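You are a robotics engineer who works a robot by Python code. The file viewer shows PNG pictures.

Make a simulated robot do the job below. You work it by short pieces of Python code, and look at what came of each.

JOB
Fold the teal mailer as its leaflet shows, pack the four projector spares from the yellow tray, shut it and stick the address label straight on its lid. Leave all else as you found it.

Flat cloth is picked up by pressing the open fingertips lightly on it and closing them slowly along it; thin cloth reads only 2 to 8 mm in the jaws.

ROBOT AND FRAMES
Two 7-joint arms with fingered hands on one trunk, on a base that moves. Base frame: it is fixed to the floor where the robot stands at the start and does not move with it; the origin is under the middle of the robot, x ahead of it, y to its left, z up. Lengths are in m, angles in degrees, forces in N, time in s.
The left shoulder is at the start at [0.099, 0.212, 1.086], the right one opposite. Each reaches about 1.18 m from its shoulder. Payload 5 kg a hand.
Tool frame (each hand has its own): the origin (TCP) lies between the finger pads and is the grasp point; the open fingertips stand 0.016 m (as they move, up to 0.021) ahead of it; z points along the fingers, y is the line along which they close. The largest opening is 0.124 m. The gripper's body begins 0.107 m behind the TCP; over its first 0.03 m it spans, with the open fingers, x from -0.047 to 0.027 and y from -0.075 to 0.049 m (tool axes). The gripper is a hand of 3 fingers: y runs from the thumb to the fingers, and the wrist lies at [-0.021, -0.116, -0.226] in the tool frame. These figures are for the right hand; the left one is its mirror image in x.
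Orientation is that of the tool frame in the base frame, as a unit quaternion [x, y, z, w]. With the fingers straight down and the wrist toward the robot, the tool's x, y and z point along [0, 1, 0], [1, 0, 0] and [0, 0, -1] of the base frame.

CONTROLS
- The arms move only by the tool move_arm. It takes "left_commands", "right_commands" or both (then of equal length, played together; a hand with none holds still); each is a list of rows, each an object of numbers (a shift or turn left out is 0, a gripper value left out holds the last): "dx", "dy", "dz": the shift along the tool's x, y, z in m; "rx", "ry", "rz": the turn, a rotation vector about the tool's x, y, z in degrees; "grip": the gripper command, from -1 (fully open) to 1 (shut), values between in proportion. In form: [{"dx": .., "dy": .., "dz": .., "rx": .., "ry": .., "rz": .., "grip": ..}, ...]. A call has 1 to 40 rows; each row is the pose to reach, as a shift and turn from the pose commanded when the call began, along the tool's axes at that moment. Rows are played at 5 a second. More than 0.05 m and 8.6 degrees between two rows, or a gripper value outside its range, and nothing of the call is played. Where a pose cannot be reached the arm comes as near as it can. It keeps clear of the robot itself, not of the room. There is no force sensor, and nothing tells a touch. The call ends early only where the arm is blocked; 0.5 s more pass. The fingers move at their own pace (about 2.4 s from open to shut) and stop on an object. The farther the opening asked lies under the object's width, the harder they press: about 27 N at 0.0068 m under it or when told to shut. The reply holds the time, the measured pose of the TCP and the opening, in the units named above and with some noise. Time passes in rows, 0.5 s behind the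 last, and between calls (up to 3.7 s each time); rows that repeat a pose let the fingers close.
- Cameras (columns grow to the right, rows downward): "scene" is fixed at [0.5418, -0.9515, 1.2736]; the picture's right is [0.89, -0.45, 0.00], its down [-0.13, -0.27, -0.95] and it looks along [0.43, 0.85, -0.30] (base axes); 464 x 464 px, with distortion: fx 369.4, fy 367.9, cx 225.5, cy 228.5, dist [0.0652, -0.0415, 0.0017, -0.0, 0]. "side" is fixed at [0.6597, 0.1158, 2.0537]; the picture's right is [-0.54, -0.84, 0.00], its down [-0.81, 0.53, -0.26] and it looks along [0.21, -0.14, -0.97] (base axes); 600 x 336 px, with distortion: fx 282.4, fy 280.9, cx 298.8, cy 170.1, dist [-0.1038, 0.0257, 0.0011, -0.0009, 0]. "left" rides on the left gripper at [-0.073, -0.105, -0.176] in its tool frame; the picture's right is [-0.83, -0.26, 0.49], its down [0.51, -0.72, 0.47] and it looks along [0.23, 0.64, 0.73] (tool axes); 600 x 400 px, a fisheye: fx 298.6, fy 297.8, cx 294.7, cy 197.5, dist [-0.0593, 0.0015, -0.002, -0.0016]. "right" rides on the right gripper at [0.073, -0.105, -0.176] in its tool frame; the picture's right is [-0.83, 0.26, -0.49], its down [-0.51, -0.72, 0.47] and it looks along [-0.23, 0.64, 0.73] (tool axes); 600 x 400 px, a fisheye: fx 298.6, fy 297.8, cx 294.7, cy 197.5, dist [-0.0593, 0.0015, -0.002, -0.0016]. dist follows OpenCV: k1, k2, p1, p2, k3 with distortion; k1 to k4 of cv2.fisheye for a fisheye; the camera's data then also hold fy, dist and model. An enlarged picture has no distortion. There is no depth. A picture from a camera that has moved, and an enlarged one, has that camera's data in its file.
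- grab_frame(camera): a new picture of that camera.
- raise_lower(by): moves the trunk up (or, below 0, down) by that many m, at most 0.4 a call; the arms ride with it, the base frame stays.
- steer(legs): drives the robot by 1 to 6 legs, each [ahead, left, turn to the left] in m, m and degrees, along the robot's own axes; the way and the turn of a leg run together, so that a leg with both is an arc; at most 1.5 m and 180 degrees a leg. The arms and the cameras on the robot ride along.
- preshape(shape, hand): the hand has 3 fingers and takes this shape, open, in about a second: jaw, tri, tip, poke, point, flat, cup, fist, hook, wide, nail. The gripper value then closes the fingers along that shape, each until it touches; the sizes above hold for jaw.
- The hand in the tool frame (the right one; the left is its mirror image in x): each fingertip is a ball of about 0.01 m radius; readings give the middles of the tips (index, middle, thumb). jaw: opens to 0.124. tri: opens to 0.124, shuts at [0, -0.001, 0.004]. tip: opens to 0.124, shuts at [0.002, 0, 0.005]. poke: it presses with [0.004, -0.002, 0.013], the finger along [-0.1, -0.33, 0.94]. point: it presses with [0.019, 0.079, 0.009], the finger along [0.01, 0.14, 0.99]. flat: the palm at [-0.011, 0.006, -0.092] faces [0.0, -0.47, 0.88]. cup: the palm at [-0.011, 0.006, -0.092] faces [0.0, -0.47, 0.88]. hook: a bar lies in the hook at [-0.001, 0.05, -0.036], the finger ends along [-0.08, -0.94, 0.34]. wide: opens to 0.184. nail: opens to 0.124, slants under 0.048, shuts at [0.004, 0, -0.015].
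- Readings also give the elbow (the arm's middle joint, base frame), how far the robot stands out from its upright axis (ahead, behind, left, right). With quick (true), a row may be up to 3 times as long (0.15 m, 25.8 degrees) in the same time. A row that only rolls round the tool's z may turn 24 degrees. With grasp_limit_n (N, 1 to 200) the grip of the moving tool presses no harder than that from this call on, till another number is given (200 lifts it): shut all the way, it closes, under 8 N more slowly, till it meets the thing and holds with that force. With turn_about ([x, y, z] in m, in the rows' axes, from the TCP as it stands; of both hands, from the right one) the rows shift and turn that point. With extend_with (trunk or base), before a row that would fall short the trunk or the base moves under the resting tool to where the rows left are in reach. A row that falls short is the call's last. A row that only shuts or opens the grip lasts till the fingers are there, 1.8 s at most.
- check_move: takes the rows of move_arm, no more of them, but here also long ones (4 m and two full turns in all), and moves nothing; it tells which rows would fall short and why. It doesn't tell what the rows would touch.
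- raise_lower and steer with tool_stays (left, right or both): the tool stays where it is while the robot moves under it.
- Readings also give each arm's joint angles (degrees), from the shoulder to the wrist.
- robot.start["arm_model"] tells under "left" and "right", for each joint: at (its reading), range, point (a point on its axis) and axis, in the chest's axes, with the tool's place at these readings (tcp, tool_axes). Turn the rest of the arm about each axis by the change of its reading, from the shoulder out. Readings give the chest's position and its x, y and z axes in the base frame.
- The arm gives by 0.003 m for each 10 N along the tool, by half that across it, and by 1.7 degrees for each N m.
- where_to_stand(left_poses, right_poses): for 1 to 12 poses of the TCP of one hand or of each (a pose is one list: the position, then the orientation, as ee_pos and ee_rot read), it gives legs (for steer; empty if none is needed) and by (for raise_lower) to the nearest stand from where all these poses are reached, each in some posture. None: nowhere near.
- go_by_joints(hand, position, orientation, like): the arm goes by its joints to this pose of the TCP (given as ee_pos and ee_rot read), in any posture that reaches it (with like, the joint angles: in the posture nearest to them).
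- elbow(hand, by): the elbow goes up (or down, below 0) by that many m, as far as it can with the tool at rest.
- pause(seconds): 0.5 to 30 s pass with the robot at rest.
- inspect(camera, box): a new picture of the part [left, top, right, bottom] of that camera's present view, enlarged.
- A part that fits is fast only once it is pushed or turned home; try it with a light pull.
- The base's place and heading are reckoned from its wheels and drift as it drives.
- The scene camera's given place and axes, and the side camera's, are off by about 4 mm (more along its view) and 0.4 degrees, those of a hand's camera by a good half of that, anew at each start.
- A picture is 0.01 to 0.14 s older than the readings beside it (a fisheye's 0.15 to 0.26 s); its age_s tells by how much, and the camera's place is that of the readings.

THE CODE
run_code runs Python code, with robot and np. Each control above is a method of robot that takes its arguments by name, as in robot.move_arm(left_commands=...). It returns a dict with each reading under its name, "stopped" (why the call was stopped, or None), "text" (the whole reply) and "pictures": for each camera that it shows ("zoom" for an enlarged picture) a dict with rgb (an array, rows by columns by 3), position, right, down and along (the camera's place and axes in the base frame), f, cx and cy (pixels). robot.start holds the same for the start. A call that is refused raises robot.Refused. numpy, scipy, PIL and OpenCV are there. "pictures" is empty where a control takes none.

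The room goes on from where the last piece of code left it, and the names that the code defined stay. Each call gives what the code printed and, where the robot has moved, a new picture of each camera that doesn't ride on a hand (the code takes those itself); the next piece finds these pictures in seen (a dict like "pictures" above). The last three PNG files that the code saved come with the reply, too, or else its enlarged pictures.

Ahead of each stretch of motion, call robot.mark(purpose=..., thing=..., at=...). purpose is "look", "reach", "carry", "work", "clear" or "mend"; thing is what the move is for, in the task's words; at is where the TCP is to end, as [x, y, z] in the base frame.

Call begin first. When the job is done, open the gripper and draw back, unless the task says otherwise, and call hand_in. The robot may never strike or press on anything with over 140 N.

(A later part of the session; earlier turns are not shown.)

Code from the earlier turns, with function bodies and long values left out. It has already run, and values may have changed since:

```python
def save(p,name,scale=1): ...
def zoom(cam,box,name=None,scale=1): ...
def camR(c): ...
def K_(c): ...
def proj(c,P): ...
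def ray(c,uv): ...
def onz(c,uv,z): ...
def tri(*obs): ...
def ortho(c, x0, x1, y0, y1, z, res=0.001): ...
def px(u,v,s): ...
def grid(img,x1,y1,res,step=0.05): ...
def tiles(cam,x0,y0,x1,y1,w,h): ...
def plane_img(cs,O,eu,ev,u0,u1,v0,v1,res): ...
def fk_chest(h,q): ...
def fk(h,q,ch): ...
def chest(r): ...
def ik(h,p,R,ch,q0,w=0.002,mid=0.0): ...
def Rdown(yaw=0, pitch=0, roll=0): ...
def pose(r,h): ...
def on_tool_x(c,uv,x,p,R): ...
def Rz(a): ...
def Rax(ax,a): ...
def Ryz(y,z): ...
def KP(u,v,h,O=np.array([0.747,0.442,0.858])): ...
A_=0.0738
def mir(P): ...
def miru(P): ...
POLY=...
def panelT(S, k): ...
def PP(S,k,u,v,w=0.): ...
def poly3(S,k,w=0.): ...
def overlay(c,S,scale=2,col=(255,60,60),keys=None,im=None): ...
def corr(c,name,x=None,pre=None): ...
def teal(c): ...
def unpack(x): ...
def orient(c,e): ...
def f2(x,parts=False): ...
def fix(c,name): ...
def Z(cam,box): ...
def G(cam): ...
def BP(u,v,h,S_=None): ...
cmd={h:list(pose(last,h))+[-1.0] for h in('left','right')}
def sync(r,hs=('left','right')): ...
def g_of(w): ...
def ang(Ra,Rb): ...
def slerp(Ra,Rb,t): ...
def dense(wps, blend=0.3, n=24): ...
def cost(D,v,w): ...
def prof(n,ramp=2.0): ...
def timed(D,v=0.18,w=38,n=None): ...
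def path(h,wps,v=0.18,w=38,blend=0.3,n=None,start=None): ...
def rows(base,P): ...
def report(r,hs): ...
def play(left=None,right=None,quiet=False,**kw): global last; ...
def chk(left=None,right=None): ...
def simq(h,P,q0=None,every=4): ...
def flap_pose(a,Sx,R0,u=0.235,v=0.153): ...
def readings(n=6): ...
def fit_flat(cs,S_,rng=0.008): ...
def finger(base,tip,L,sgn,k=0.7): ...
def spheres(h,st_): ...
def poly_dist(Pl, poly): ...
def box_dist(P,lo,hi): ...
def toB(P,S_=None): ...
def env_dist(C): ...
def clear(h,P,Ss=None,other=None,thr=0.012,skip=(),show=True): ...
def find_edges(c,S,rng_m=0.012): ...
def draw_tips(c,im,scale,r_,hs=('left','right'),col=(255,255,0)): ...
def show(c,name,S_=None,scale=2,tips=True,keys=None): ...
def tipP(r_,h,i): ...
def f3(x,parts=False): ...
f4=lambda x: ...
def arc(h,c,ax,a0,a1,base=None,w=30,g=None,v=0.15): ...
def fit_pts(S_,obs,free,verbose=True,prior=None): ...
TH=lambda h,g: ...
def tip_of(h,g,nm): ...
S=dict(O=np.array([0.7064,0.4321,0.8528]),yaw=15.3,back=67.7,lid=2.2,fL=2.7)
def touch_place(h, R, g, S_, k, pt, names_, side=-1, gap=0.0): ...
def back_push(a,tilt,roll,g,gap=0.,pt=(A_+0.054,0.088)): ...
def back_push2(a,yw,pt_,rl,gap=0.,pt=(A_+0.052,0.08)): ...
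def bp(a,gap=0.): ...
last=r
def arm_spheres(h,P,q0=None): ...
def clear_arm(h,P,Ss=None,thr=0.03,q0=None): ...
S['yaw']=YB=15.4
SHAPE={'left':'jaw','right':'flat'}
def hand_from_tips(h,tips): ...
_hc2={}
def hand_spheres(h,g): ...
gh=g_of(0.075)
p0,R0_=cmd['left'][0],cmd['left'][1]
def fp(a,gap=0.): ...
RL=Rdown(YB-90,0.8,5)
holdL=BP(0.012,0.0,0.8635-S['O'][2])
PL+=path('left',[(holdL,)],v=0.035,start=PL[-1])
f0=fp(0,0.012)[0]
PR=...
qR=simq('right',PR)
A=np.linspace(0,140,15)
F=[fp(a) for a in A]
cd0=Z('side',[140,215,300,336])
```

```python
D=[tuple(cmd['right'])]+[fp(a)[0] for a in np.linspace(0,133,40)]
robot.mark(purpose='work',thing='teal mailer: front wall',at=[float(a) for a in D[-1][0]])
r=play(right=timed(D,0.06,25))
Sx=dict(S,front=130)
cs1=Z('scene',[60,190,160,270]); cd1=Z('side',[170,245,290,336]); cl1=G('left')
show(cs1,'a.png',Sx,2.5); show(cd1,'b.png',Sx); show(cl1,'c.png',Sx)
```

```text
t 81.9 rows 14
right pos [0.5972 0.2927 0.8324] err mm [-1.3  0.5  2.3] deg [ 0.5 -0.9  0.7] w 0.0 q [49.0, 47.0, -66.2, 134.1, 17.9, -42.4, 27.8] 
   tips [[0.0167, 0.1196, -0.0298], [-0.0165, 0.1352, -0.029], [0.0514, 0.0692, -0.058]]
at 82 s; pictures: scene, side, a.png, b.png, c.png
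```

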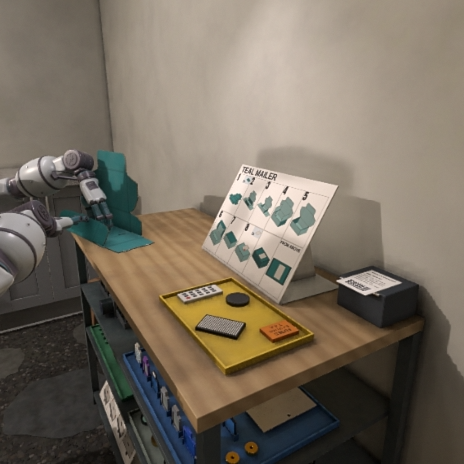

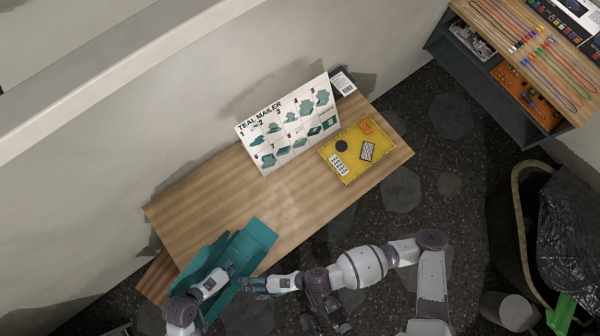

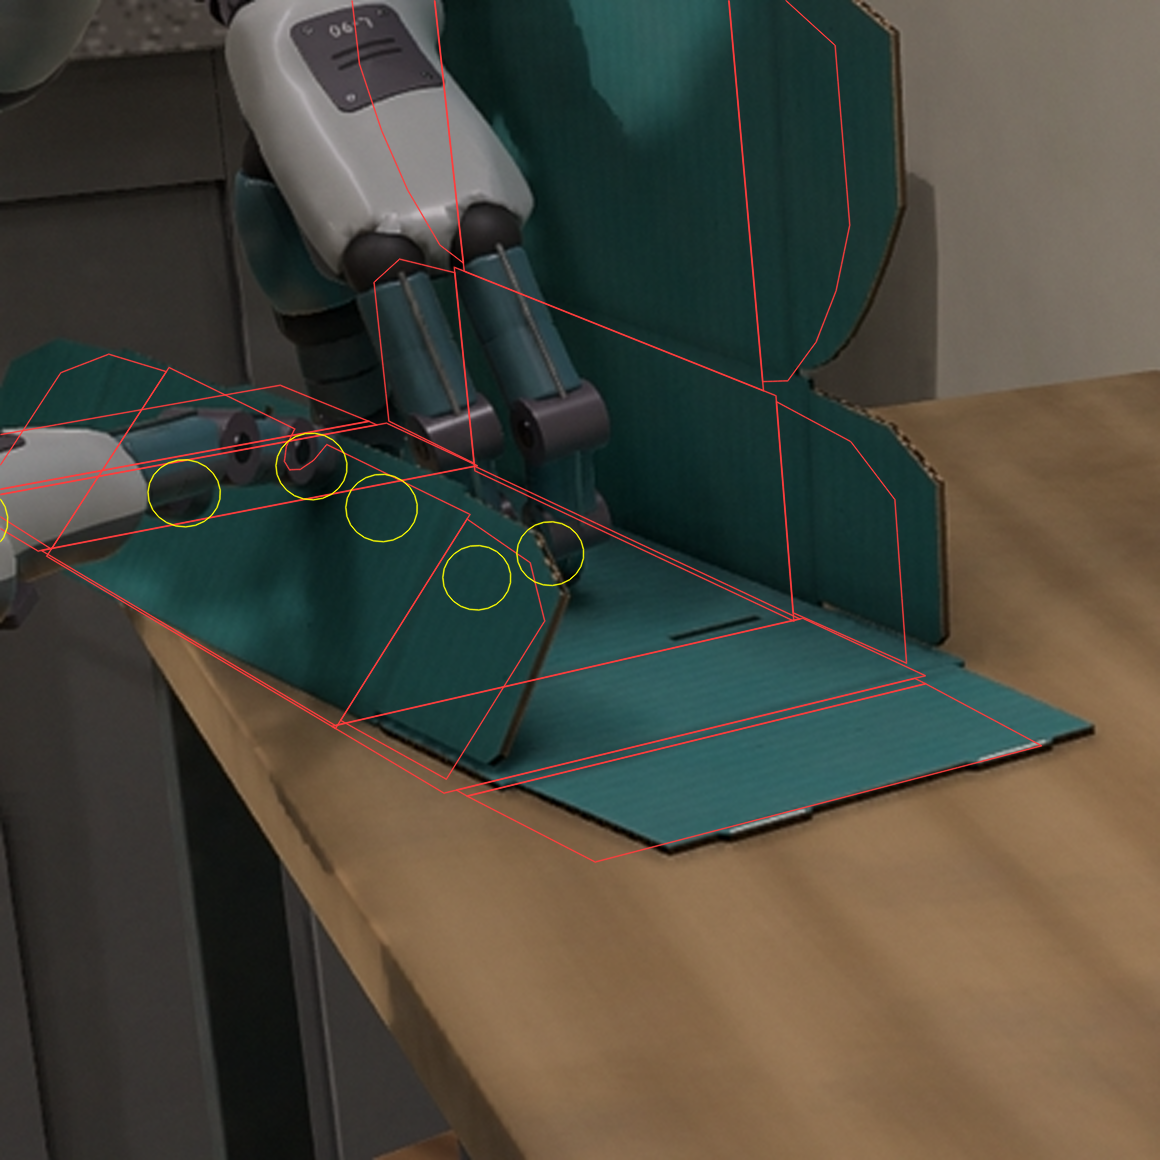

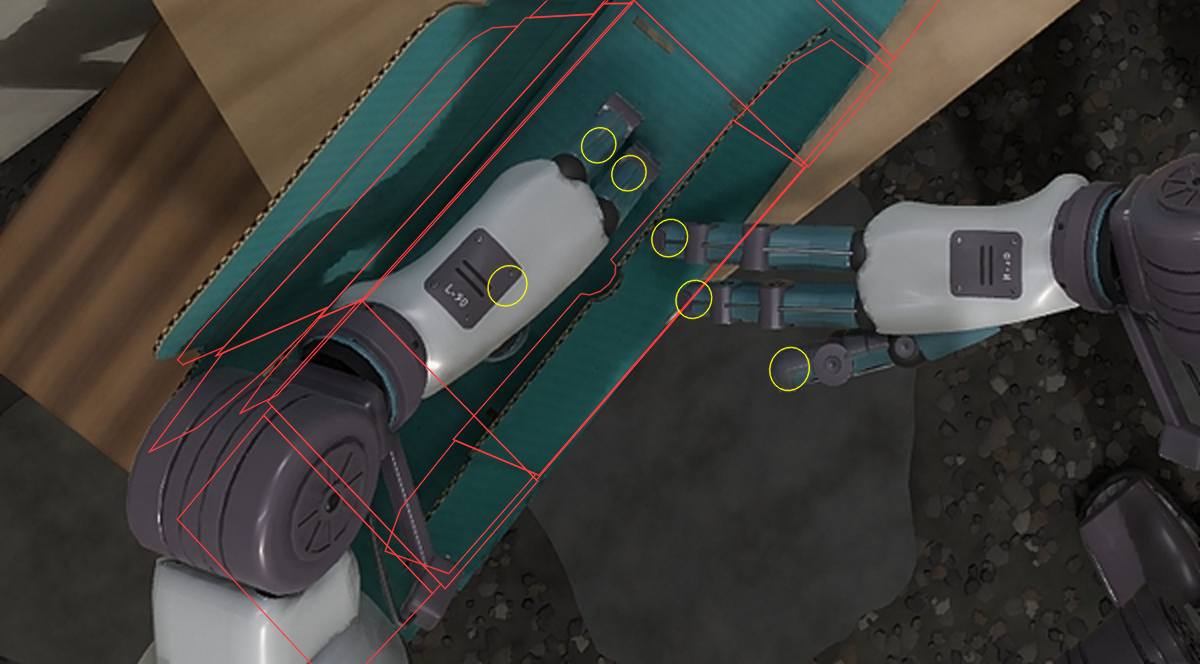

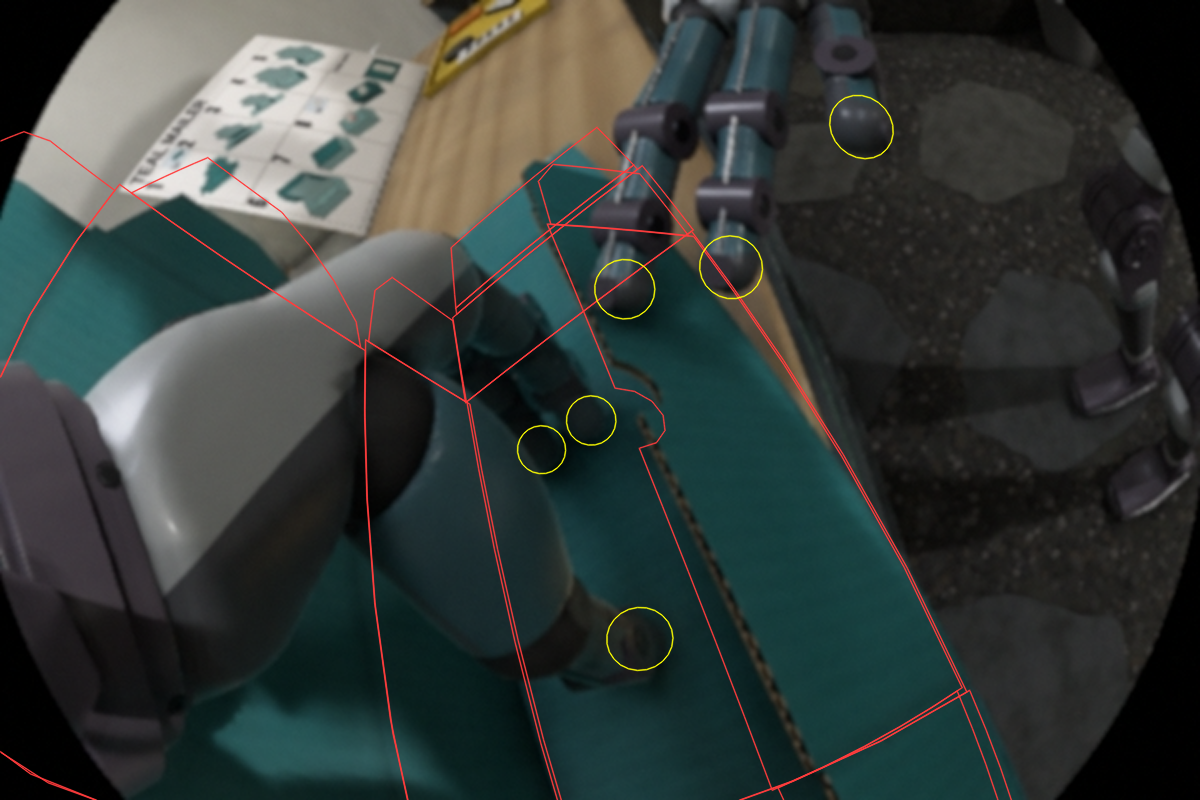

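```python
obs=[(cs1,2.5,(1094,727),'iR',(0.0678,-0.2654)),(cs1,2.5,(669,846),'iR',(-0.0678,-0.2654)),(cs1,2.5,(939,482),'eBR',(0.1283,-0.1816)),(cs1,2.5,(895,31),'fR',(0.2618,-0.1675)),(cs1,2.5,(570,596),'eFR',(-0.1283,-0.1816)),(cs1,2.5,(57,340),'eFL',(-0.141,0.1574)),
(cd1,2,(825,30),'eFR',(-0.1283,-0.1816)),(cd1,2,(590,297),'front',(-0.1458,0.012)),(cl1,2,(641,420),'front',(-0.1458,0.012)),(cl1,2,(612,368),'front',(-0.1458,-0.012)),(cl1,2,(526,170),'eFR',(-0.141,-0.1574))]
obs=obs[:10]
Sx=fit_pts(dict(S,front=118),obs,['x','y','yaw','front','back'])
show(cs1,'a.png',Sx,2.5); show(Z('side',[150,215,310,336]),'b.png',Sx)
R,t=panelT(Sx,'front'); print((tipP(last,'right',1)-t)@R)
```

```text
{'x': 0.7101, 'y': 0.4338, 'yaw': 18.7, 'front': 119.4, 'back': 87.4} res mm [0.6 0.5 0.9 0.7 0.4 2.5 1.4 2.7 0.7 2.1]
[-0.135  -0.0402 -0.0095]
at 82 s; pictures: a.png, b.png
```

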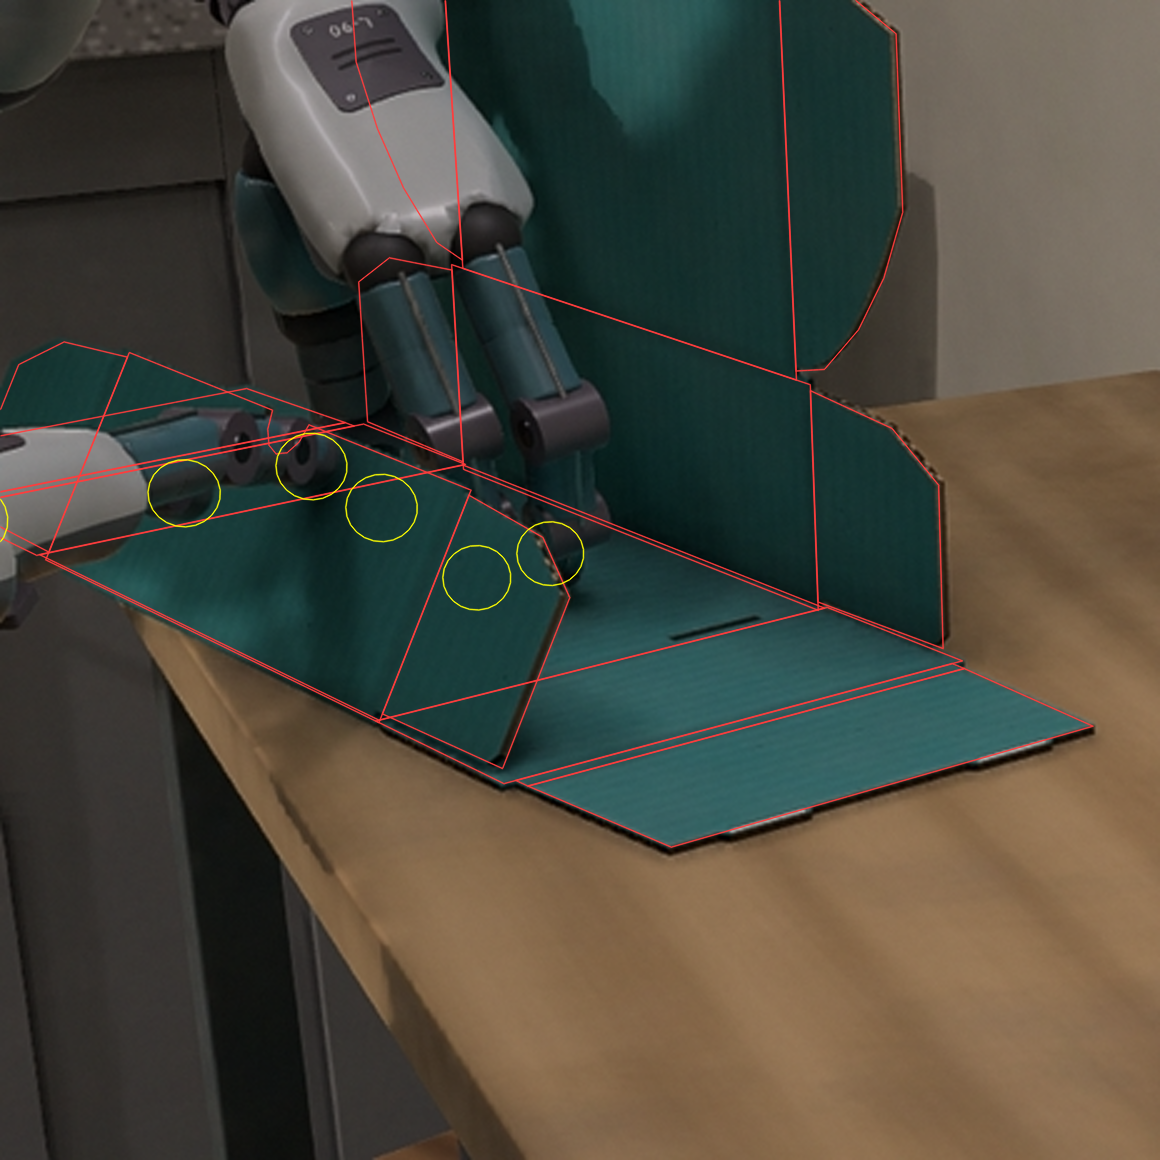

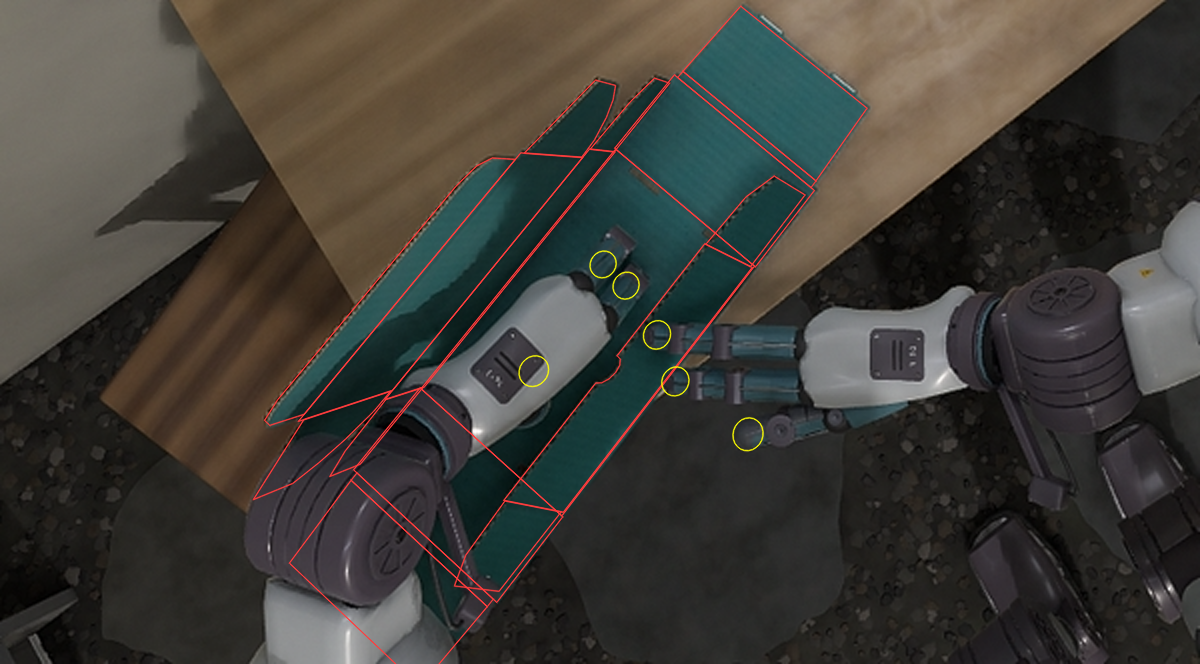

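```python
S=dict(Sx); YB=S['yaw']
a0=PP(S,'front',-0.135,-0.040,-0.0095); D=[]
for t in np.linspace(0,1,8):
    a1=PP(dict(S,front=119.4+17.5*t),'front',-0.135+0.006*t,-0.040,-0.0095); D.append((cmd['right'][0]+a1-a0,cmd['right'][1],-1.0))
r=play(right=timed(D,0.025,25))
Sx=dict(S,front=135)
cs1=Z('scene',[60,190,160,270]); cd1=Z('side',[170,245,290,336]); cl1=G('left')
show(cs1,'a.png',Sx,2.5); show(cd1,'b.png',Sx); show(cl1,'c.png',Sx)
```

```text
t 83.4 rows 6
right pos [0.6077 0.2971 0.8217] err mm [-2.1  1.1  5.2] deg [ 1.3 -1.4  0.4] w 0.0 q [48.5, 46.0, -66.0, 131.7, 17.4, -40.1, 27.4] 
   tips [[0.0167, 0.1196, -0.0298], [-0.0151, 0.1322, -0.0244], [0.0514, 0.0692, -0.058]]
at 83 s; pictures: scene, side, a.png, b.png, c.png
```

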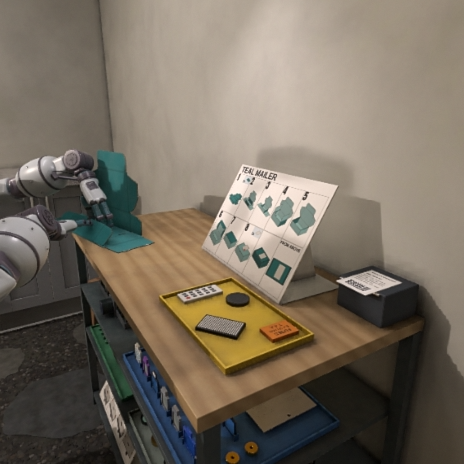

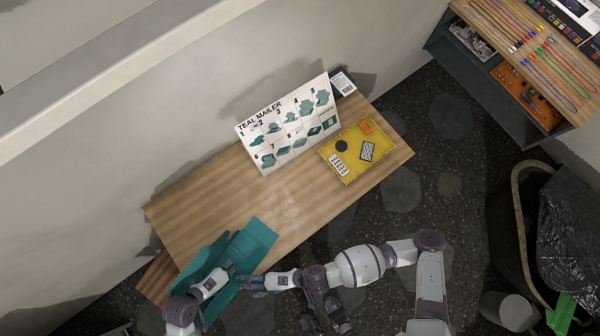

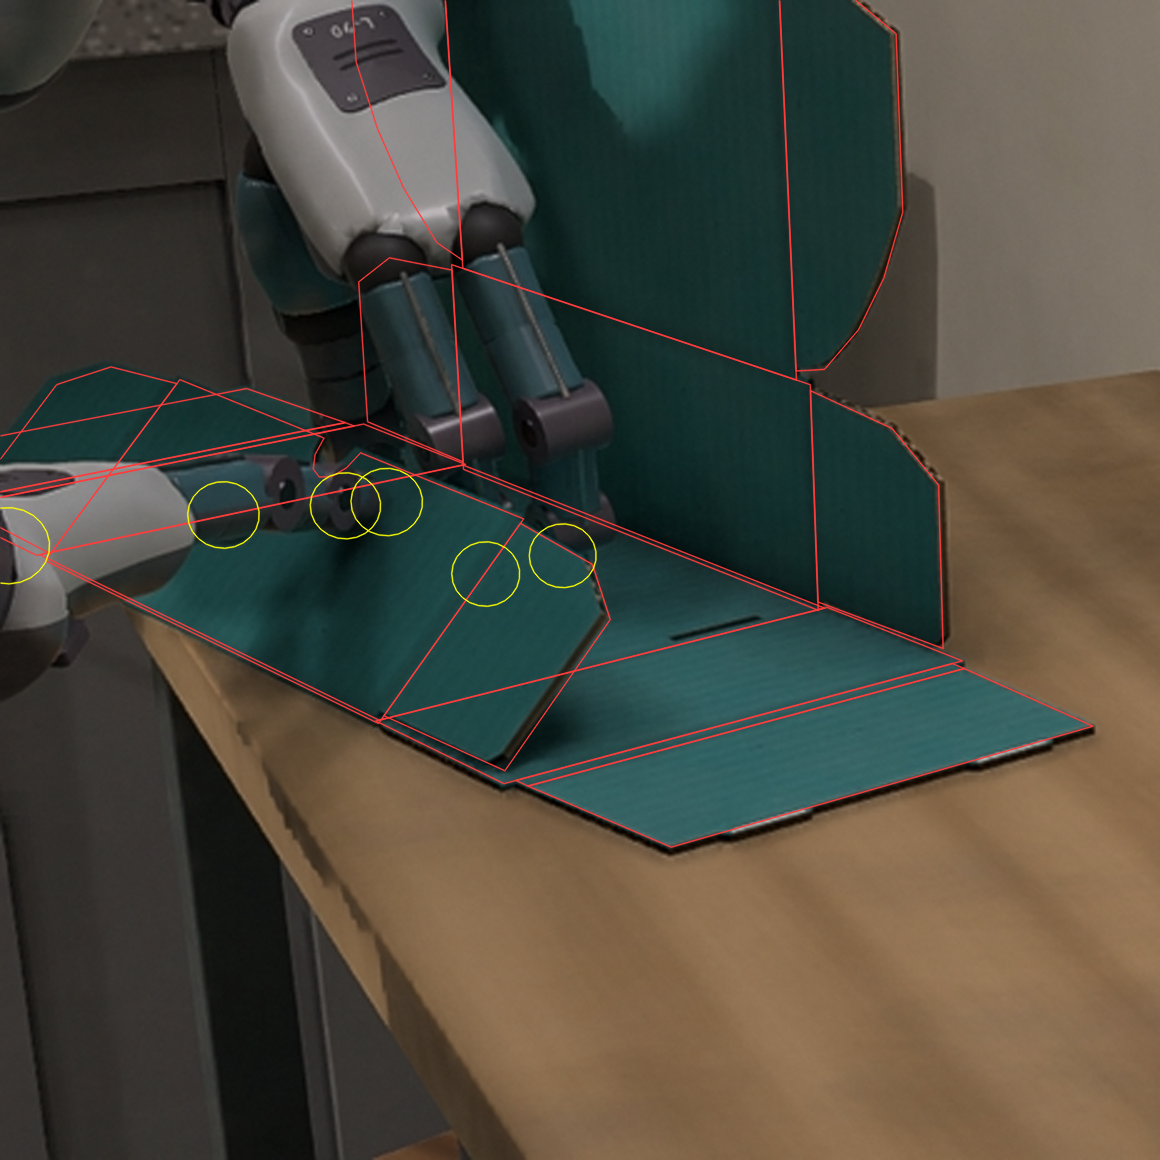

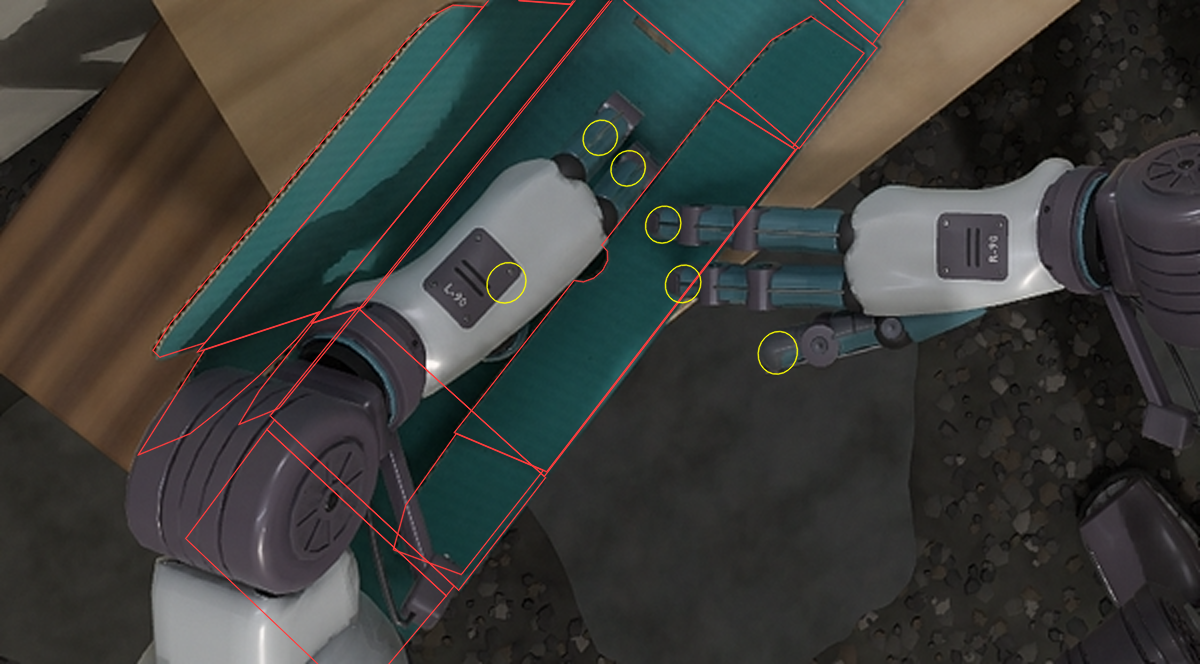

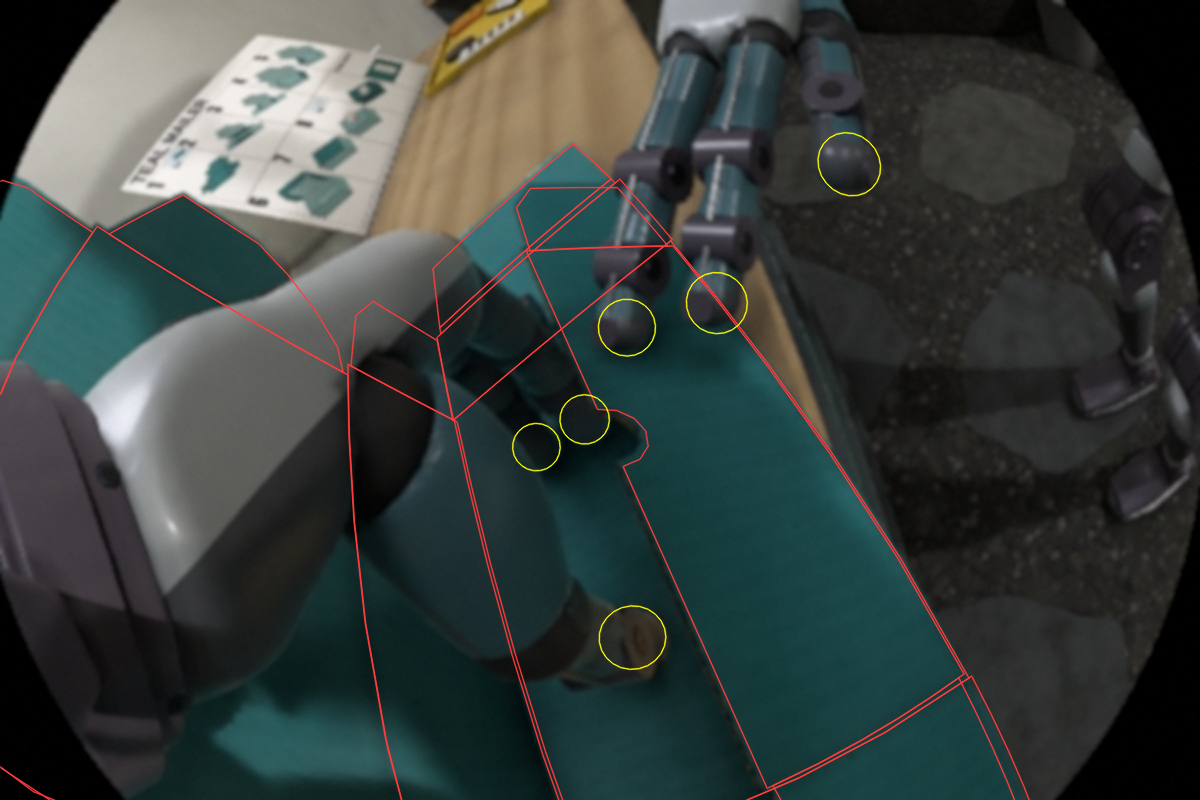

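```python
a0=PP(dict(S,front=137),'front',-0.129,-0.040,-0.0095); D=[tuple(cmd['right'])]
for t in np.linspace(0,1,12)[1:]:
    a1=PP(dict(S,front=137-68*t),'front',-0.129,-0.040,-0.0095); D.append((cmd['right'][0]+a1-a0,cmd['right'][1],-1.0))
robot.mark(purpose='clear',thing='teal mailer: front wall',at=[float(a) for a in D[-1][0]])
r=play(right=timed(D,0.07,25)); report(last,['left'])
Sx=dict(S,front=88)
cs1=Z('scene',[50,190,160,270]); cd1=Z('side',[170,245,290,336]); cl1=G('left')
show(cs1,'a.png',Sx,2.5); show(cd1,'b.png',Sx); show(cl1,'c.png',Sx)
```

```text
t 85.4 rows 7
right pos [0.5497 0.2771 0.8218] err mm [-1.1  1.1  0.7] deg [ 0.1 -0.1  0. ] w 0.0 q [43.0, 49.8, -66.0, 138.1, 12.1, -42.6, 29.8] 
   tips [[0.0167, 0.1196, -0.0298], [-0.0149, 0.1312, -0.0234], [0.0514, 0.0692, -0.058]]
left pos [0.7186 0.4359 0.8694] err mm [1.2 0.2 5.9] deg [ 0.   0.  -0.1] w 0.0713 q [39.1, 42.7, -18.8, 119.0, 69.6, -80.0, -38.5] 
   tips [[-0.0081, 0.0449, 0.0038], [0.0166, 0.0465, 0.0048], [0.0008, -0.0473, 0.0022]]
at 85 s; pictures: scene, side, a.png, b.png, c.png
```

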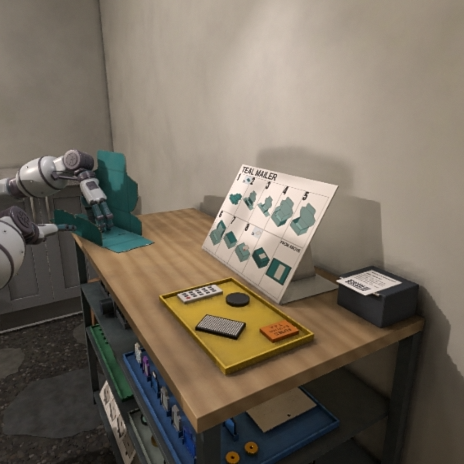

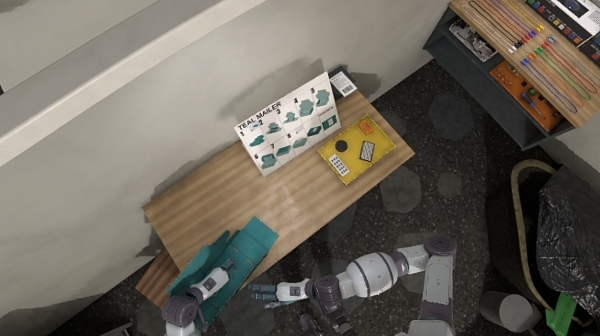

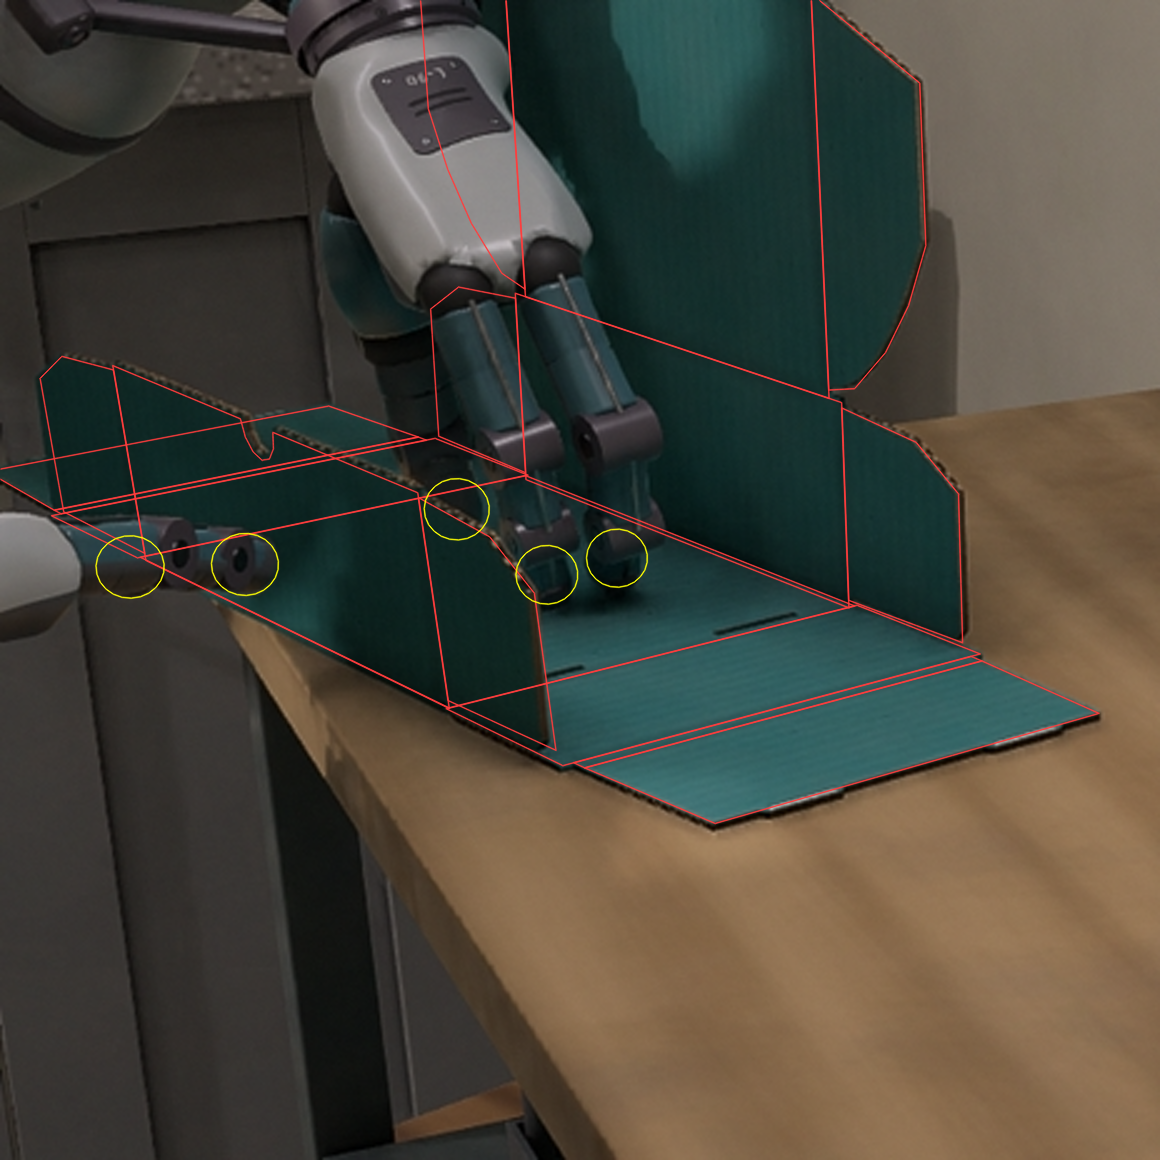

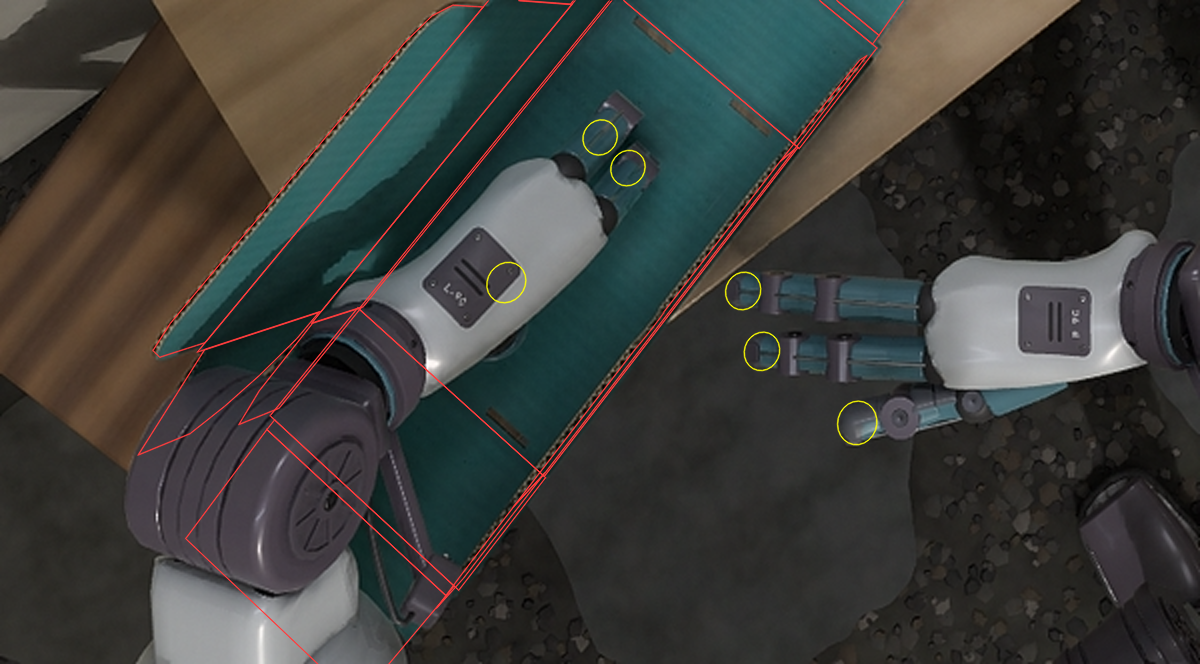

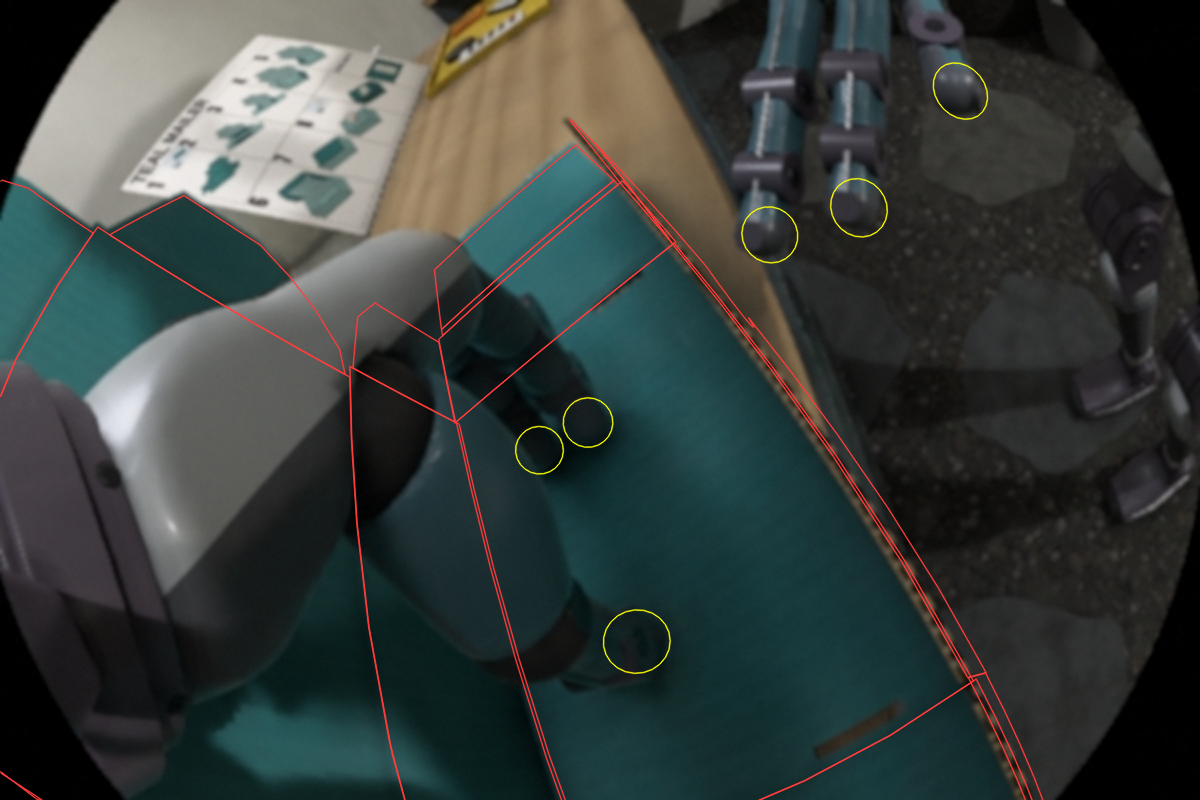

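```python
S['front']=90.5
def pen(Si,k,C,rad):
    R,t=panelT(Si,k); return (poly_dist((C-t)@R,POLY[k])-rad)
def sim_push(h,P,S_,keys,step=0.5,spring=44):
    Si=dict(S_); out=[]; who=[]
    for st_ in P:
        C,rad,nm=spheres(h,st_); w_={}
        for k in keys:
            a=Si.get(k,0.)
            while a<178 and pen(dict(Si,**{k:a}),k,C,rad).min()<0: a+=step
            Si[k]=a; d=pen(Si,k,C,rad); j=d.argmin(); R,t=panelT(Si,k); w_[k]=(nm[j],((C[j]-t)@R).round(3)[:2]) if d[j]<0.002 else None
        out.append(dict(Si)); who.append(w_)
    return out,who
def gw(w): return float(np.clip(1-2*w/0.184,-1,1))
def ear_path(h,S_,vend=0.088,du=0.0,e=35,hh=0.034,wend=0.05,yw=0):
    sg=-1 if h=='right' else 1
    R=Rz(S_['yaw']+yw)@Ryz([1,0,0],[0,-sg*np.cos(np.radians(e)),-np.sin(np.radians(e))])
    K=[(0.156,0.184),(0.165,0.15),(0.166,0.11),(0.158,0.07),(0.145,wend),(vend,wend)]
    return [(BP(du,sg*v,hh,S_),R,gw(w)) for v,w in K]
SHAPE['right']='wide'
for vend,du in ((0.095,0.0),(0.095,-0.003),(0.099,-0.004)):
    W=ear_path('right',S,vend,du); D=dense(W,0,3); D=timed(dense(W,0.3),0.02,20)
    Ss,who=sim_push('right',D,S,('eFR','eBR'))
    print(vend,du,[(round(s['eFR']),round(s['eBR'])) for s in Ss[::3]],(Ss[-1]['eFR'],Ss[-1]['eBR']),who[-1]); 
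print([w_ for w_ in who[::4]])
holdL2=BP(0.002,0.035,0.8645-S['O'][2]); RL2=Rdown(YB-90,0.8,3)
clear('right',D,Ss,[(holdL2,RL2,gh)],thr=0.008,skip=('eFR','eBR')); clear('left',[(holdL2,RL2,gh)]*len(Ss),Ss,thr=0.012,skip=('base','table')); simq('right',D,every=8); clear_arm('right',D,Ss)
```

```text
0.095 0.0 [(0, 0), (9, 22), (34, 41), (57, 64), (73, 80), (90, 96), (108, 113), (124, 128), (134, 136)] (133.5, 135.5) {'eFR': ('thT', array([-0.107, -0.154])), 'eBR': ('idx2', array([ 0.122, -0.142]))}
0.095 -0.003 [(0, 1), (6, 24), (32, 44), (54, 66), (72, 81), (90, 96), (110, 112), (127, 125), (136, 132)] (136.5, 132.5) {'eFR': ('thT', array([-0.107, -0.151])), 'eBR': ('idxT', array([ 0.111, -0.163]))}
0.099 -0.004 [(0, 2), (6, 26), (30, 44), (54, 66), (71, 81), (90, 96), (110, 111), (128, 124)] (133.0, 128.5) {'eFR': ('thT', array([-0.107, -0.148])), 'eBR': ('idxT', array([ 0.111, -0.161]))}
[{'eFR': None, 'eBR': ('idx2', array([ 0.136, -0.181]))}, {'eFR': ('thT', array([-0.107, -0.162])), 'eBR': ('idxT', array([ 0.113, -0.157]))}, {'eFR': ('thT', array([-0.107, -0.159])), 'eBR': ('idxT', array([ 0.112, -0.162]))}, {'eFR': ('thT', array([-0.107, -0.152])), 'eBR': ('idxT', array([ 0.111, -0.16 ]))}, {'eFR': ('thT', array([-0.107, -0.145])), 'eBR': ('idxT', array([ 0.111, -0.156]))}, {'eFR': ('thT', array([-0.107, -0.145])), 'eBR': ('idxT', array([ 0.111, -0.158]))}]
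right 24 rows: front/th2 8@23
left 24 rows: 
0 [0.757 0.283 0.887] [ 52.  40. -47. 111.  72. -39.  40.] 0.0 0.0 elbow [ 0.4  -0.26  0.96]
8 [0.756 0.286 0.887] [ 52.  40. -47. 111.  71. -39.  41.] 0.0 0.0 elbow [ 0.4  -0.26  0.96]
16 [0.746 0.316 0.887] [ 51.  37. -48. 112.  66. -40.  45.] 0.0 0.0 elbow [ 0.41 -0.24  0.94]
23 [0.738 0.339 0.887] [ 51.  35. -49. 112.  62. -41.  48.] 0.0 0.0 elbow [ 0.41 -0.22  0.93]
right arm:
at 85 s; pictures: none, as the robot has not moved
```

```python
r=robot.preshape(shape='wide',hand='right'); last=r; cmd['right'][2]=-1.0; print(r['right_fingertips'],r['right_width'])
W=ear_path('right',S,0.093,0.0,wend=0.043); Re=W[0][1]
p0,R0_=cmd['right'][0],cmd['right'][1]
PR=path('right',[(BP(-0.17,-0.2,0.06),slerp(R0_,Re,0.45)),(BP(0.0,-0.275,0.075),Re),(BP(0.006,-0.2,0.04),Re)],blend=0.45)
PL=path('left',[(cmd['left'][0]+[0,0,0.014],),(holdL2+[0,0,0.013],RL2),(holdL2,)],v=0.05,blend=0.2)
print(len(PR),len(PL)); clear('right',PR,S,PL,thr=0.015); clear('left',PL,S,thr=0.012,skip=('base','table')); clear_arm('right',PR,S); simq('right',PR)
```

```text
[[0.009, 0.1015, -0.0195], [-0.0154, 0.1043, -0.0172], [0.0122, -0.0927, -0.0109]] 0.1532
13 8
right 13 rows: eFR/mid2 14@2, eFR/mid3 10@2, eFR/midT 7@2
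left 8 rows: 
right arm: 
0 [0.558 0.266 0.832] [ 44.  52. -65. 138.  16. -41.  32.] 0.0 0.0 elbow [ 0.33 -0.32  0.99]
4 [0.634 0.193 0.909] [ 56.  63. -60. 133.  56. -30.  36.] 0.0 0.0 elbow [ 0.35 -0.38  1.09]
8 [0.764 0.176 0.925] [ 63.  56. -57. 112.  92. -32.  26.] 0.0 0.0 elbow [ 0.4  -0.35  1.07]
12 [0.78  0.246 0.893] [ 63.  48. -60. 108.  84. -30.  37.] 0.0 0.0 elbow [ 0.43 -0.3   1.03]
at 86 s; pictures: scene, side
```

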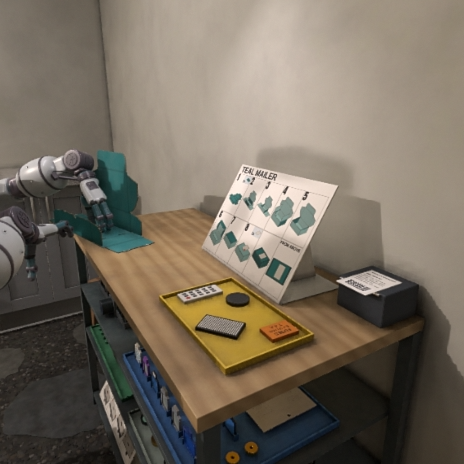

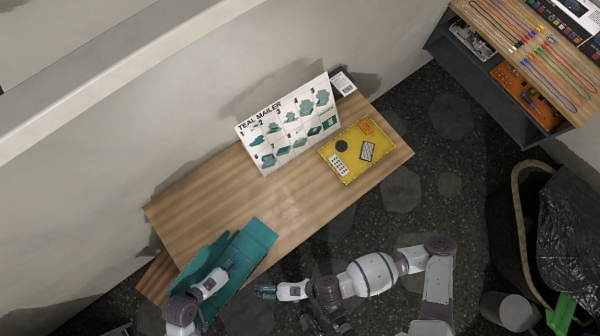

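```python
PR=path('right',[(BP(-0.19,-0.215,0.06),slerp(R0_,Re,0.45)),(BP(0.0,-0.275,0.075),Re),(BP(0.004,-0.195,0.04),Re)],blend=0.45)
clear('right',PR,S,PL,thr=0.015)
robot.mark(purpose='reach',thing='teal mailer: right ears',at=[float(a) for a in PR[-1][0]])
r=play(PL,PR)
cs1=Z('scene',[50,170,190,280]); cd1=Z('side',[160,215,320,336]); cr1=G('right')
show(cs1,'a.png',S,2.5); show(cd1,'b.png',S); show(cr1,'c.png',S)
for i in range(3): print(toB(tipP(last,'right',i)))
```

```text
right 13 rows: 
t 89.5 rows 13
left pos [0.7028 0.4675 0.8699] err mm [ 2.1 -0.1  5.4] deg [ 0.6 -0.1  0. ] w 0.0763 q [35.0, 45.5, -14.6, 120.1, 71.4, -79.4, -36.9] 
   tips [[-0.0089, 0.0469, 0.005], [0.0166, 0.0465, 0.0048], [0.0001, -0.0483, 0.0045]]
right pos [0.7778 0.2491 0.8935] err mm [ 1.3 -1.4  0.7] deg [ 0.  -0.2  0.3] w 0.1839 q [66.4, 49.0, -65.2, 108.3, 84.7, -27.2, 37.5] 
   tips [[0.0083, 0.1012, -0.0192], [-0.0148, 0.1014, -0.0174], [-0.0001, -0.1031, -0.0201]]
[ 0.106  -0.2071  0.0589]
[ 0.1063 -0.2188  0.0389]
[-0.0982 -0.2138  0.0518]
at 89 s; pictures: scene, side, a.png, b.png, c.png
```

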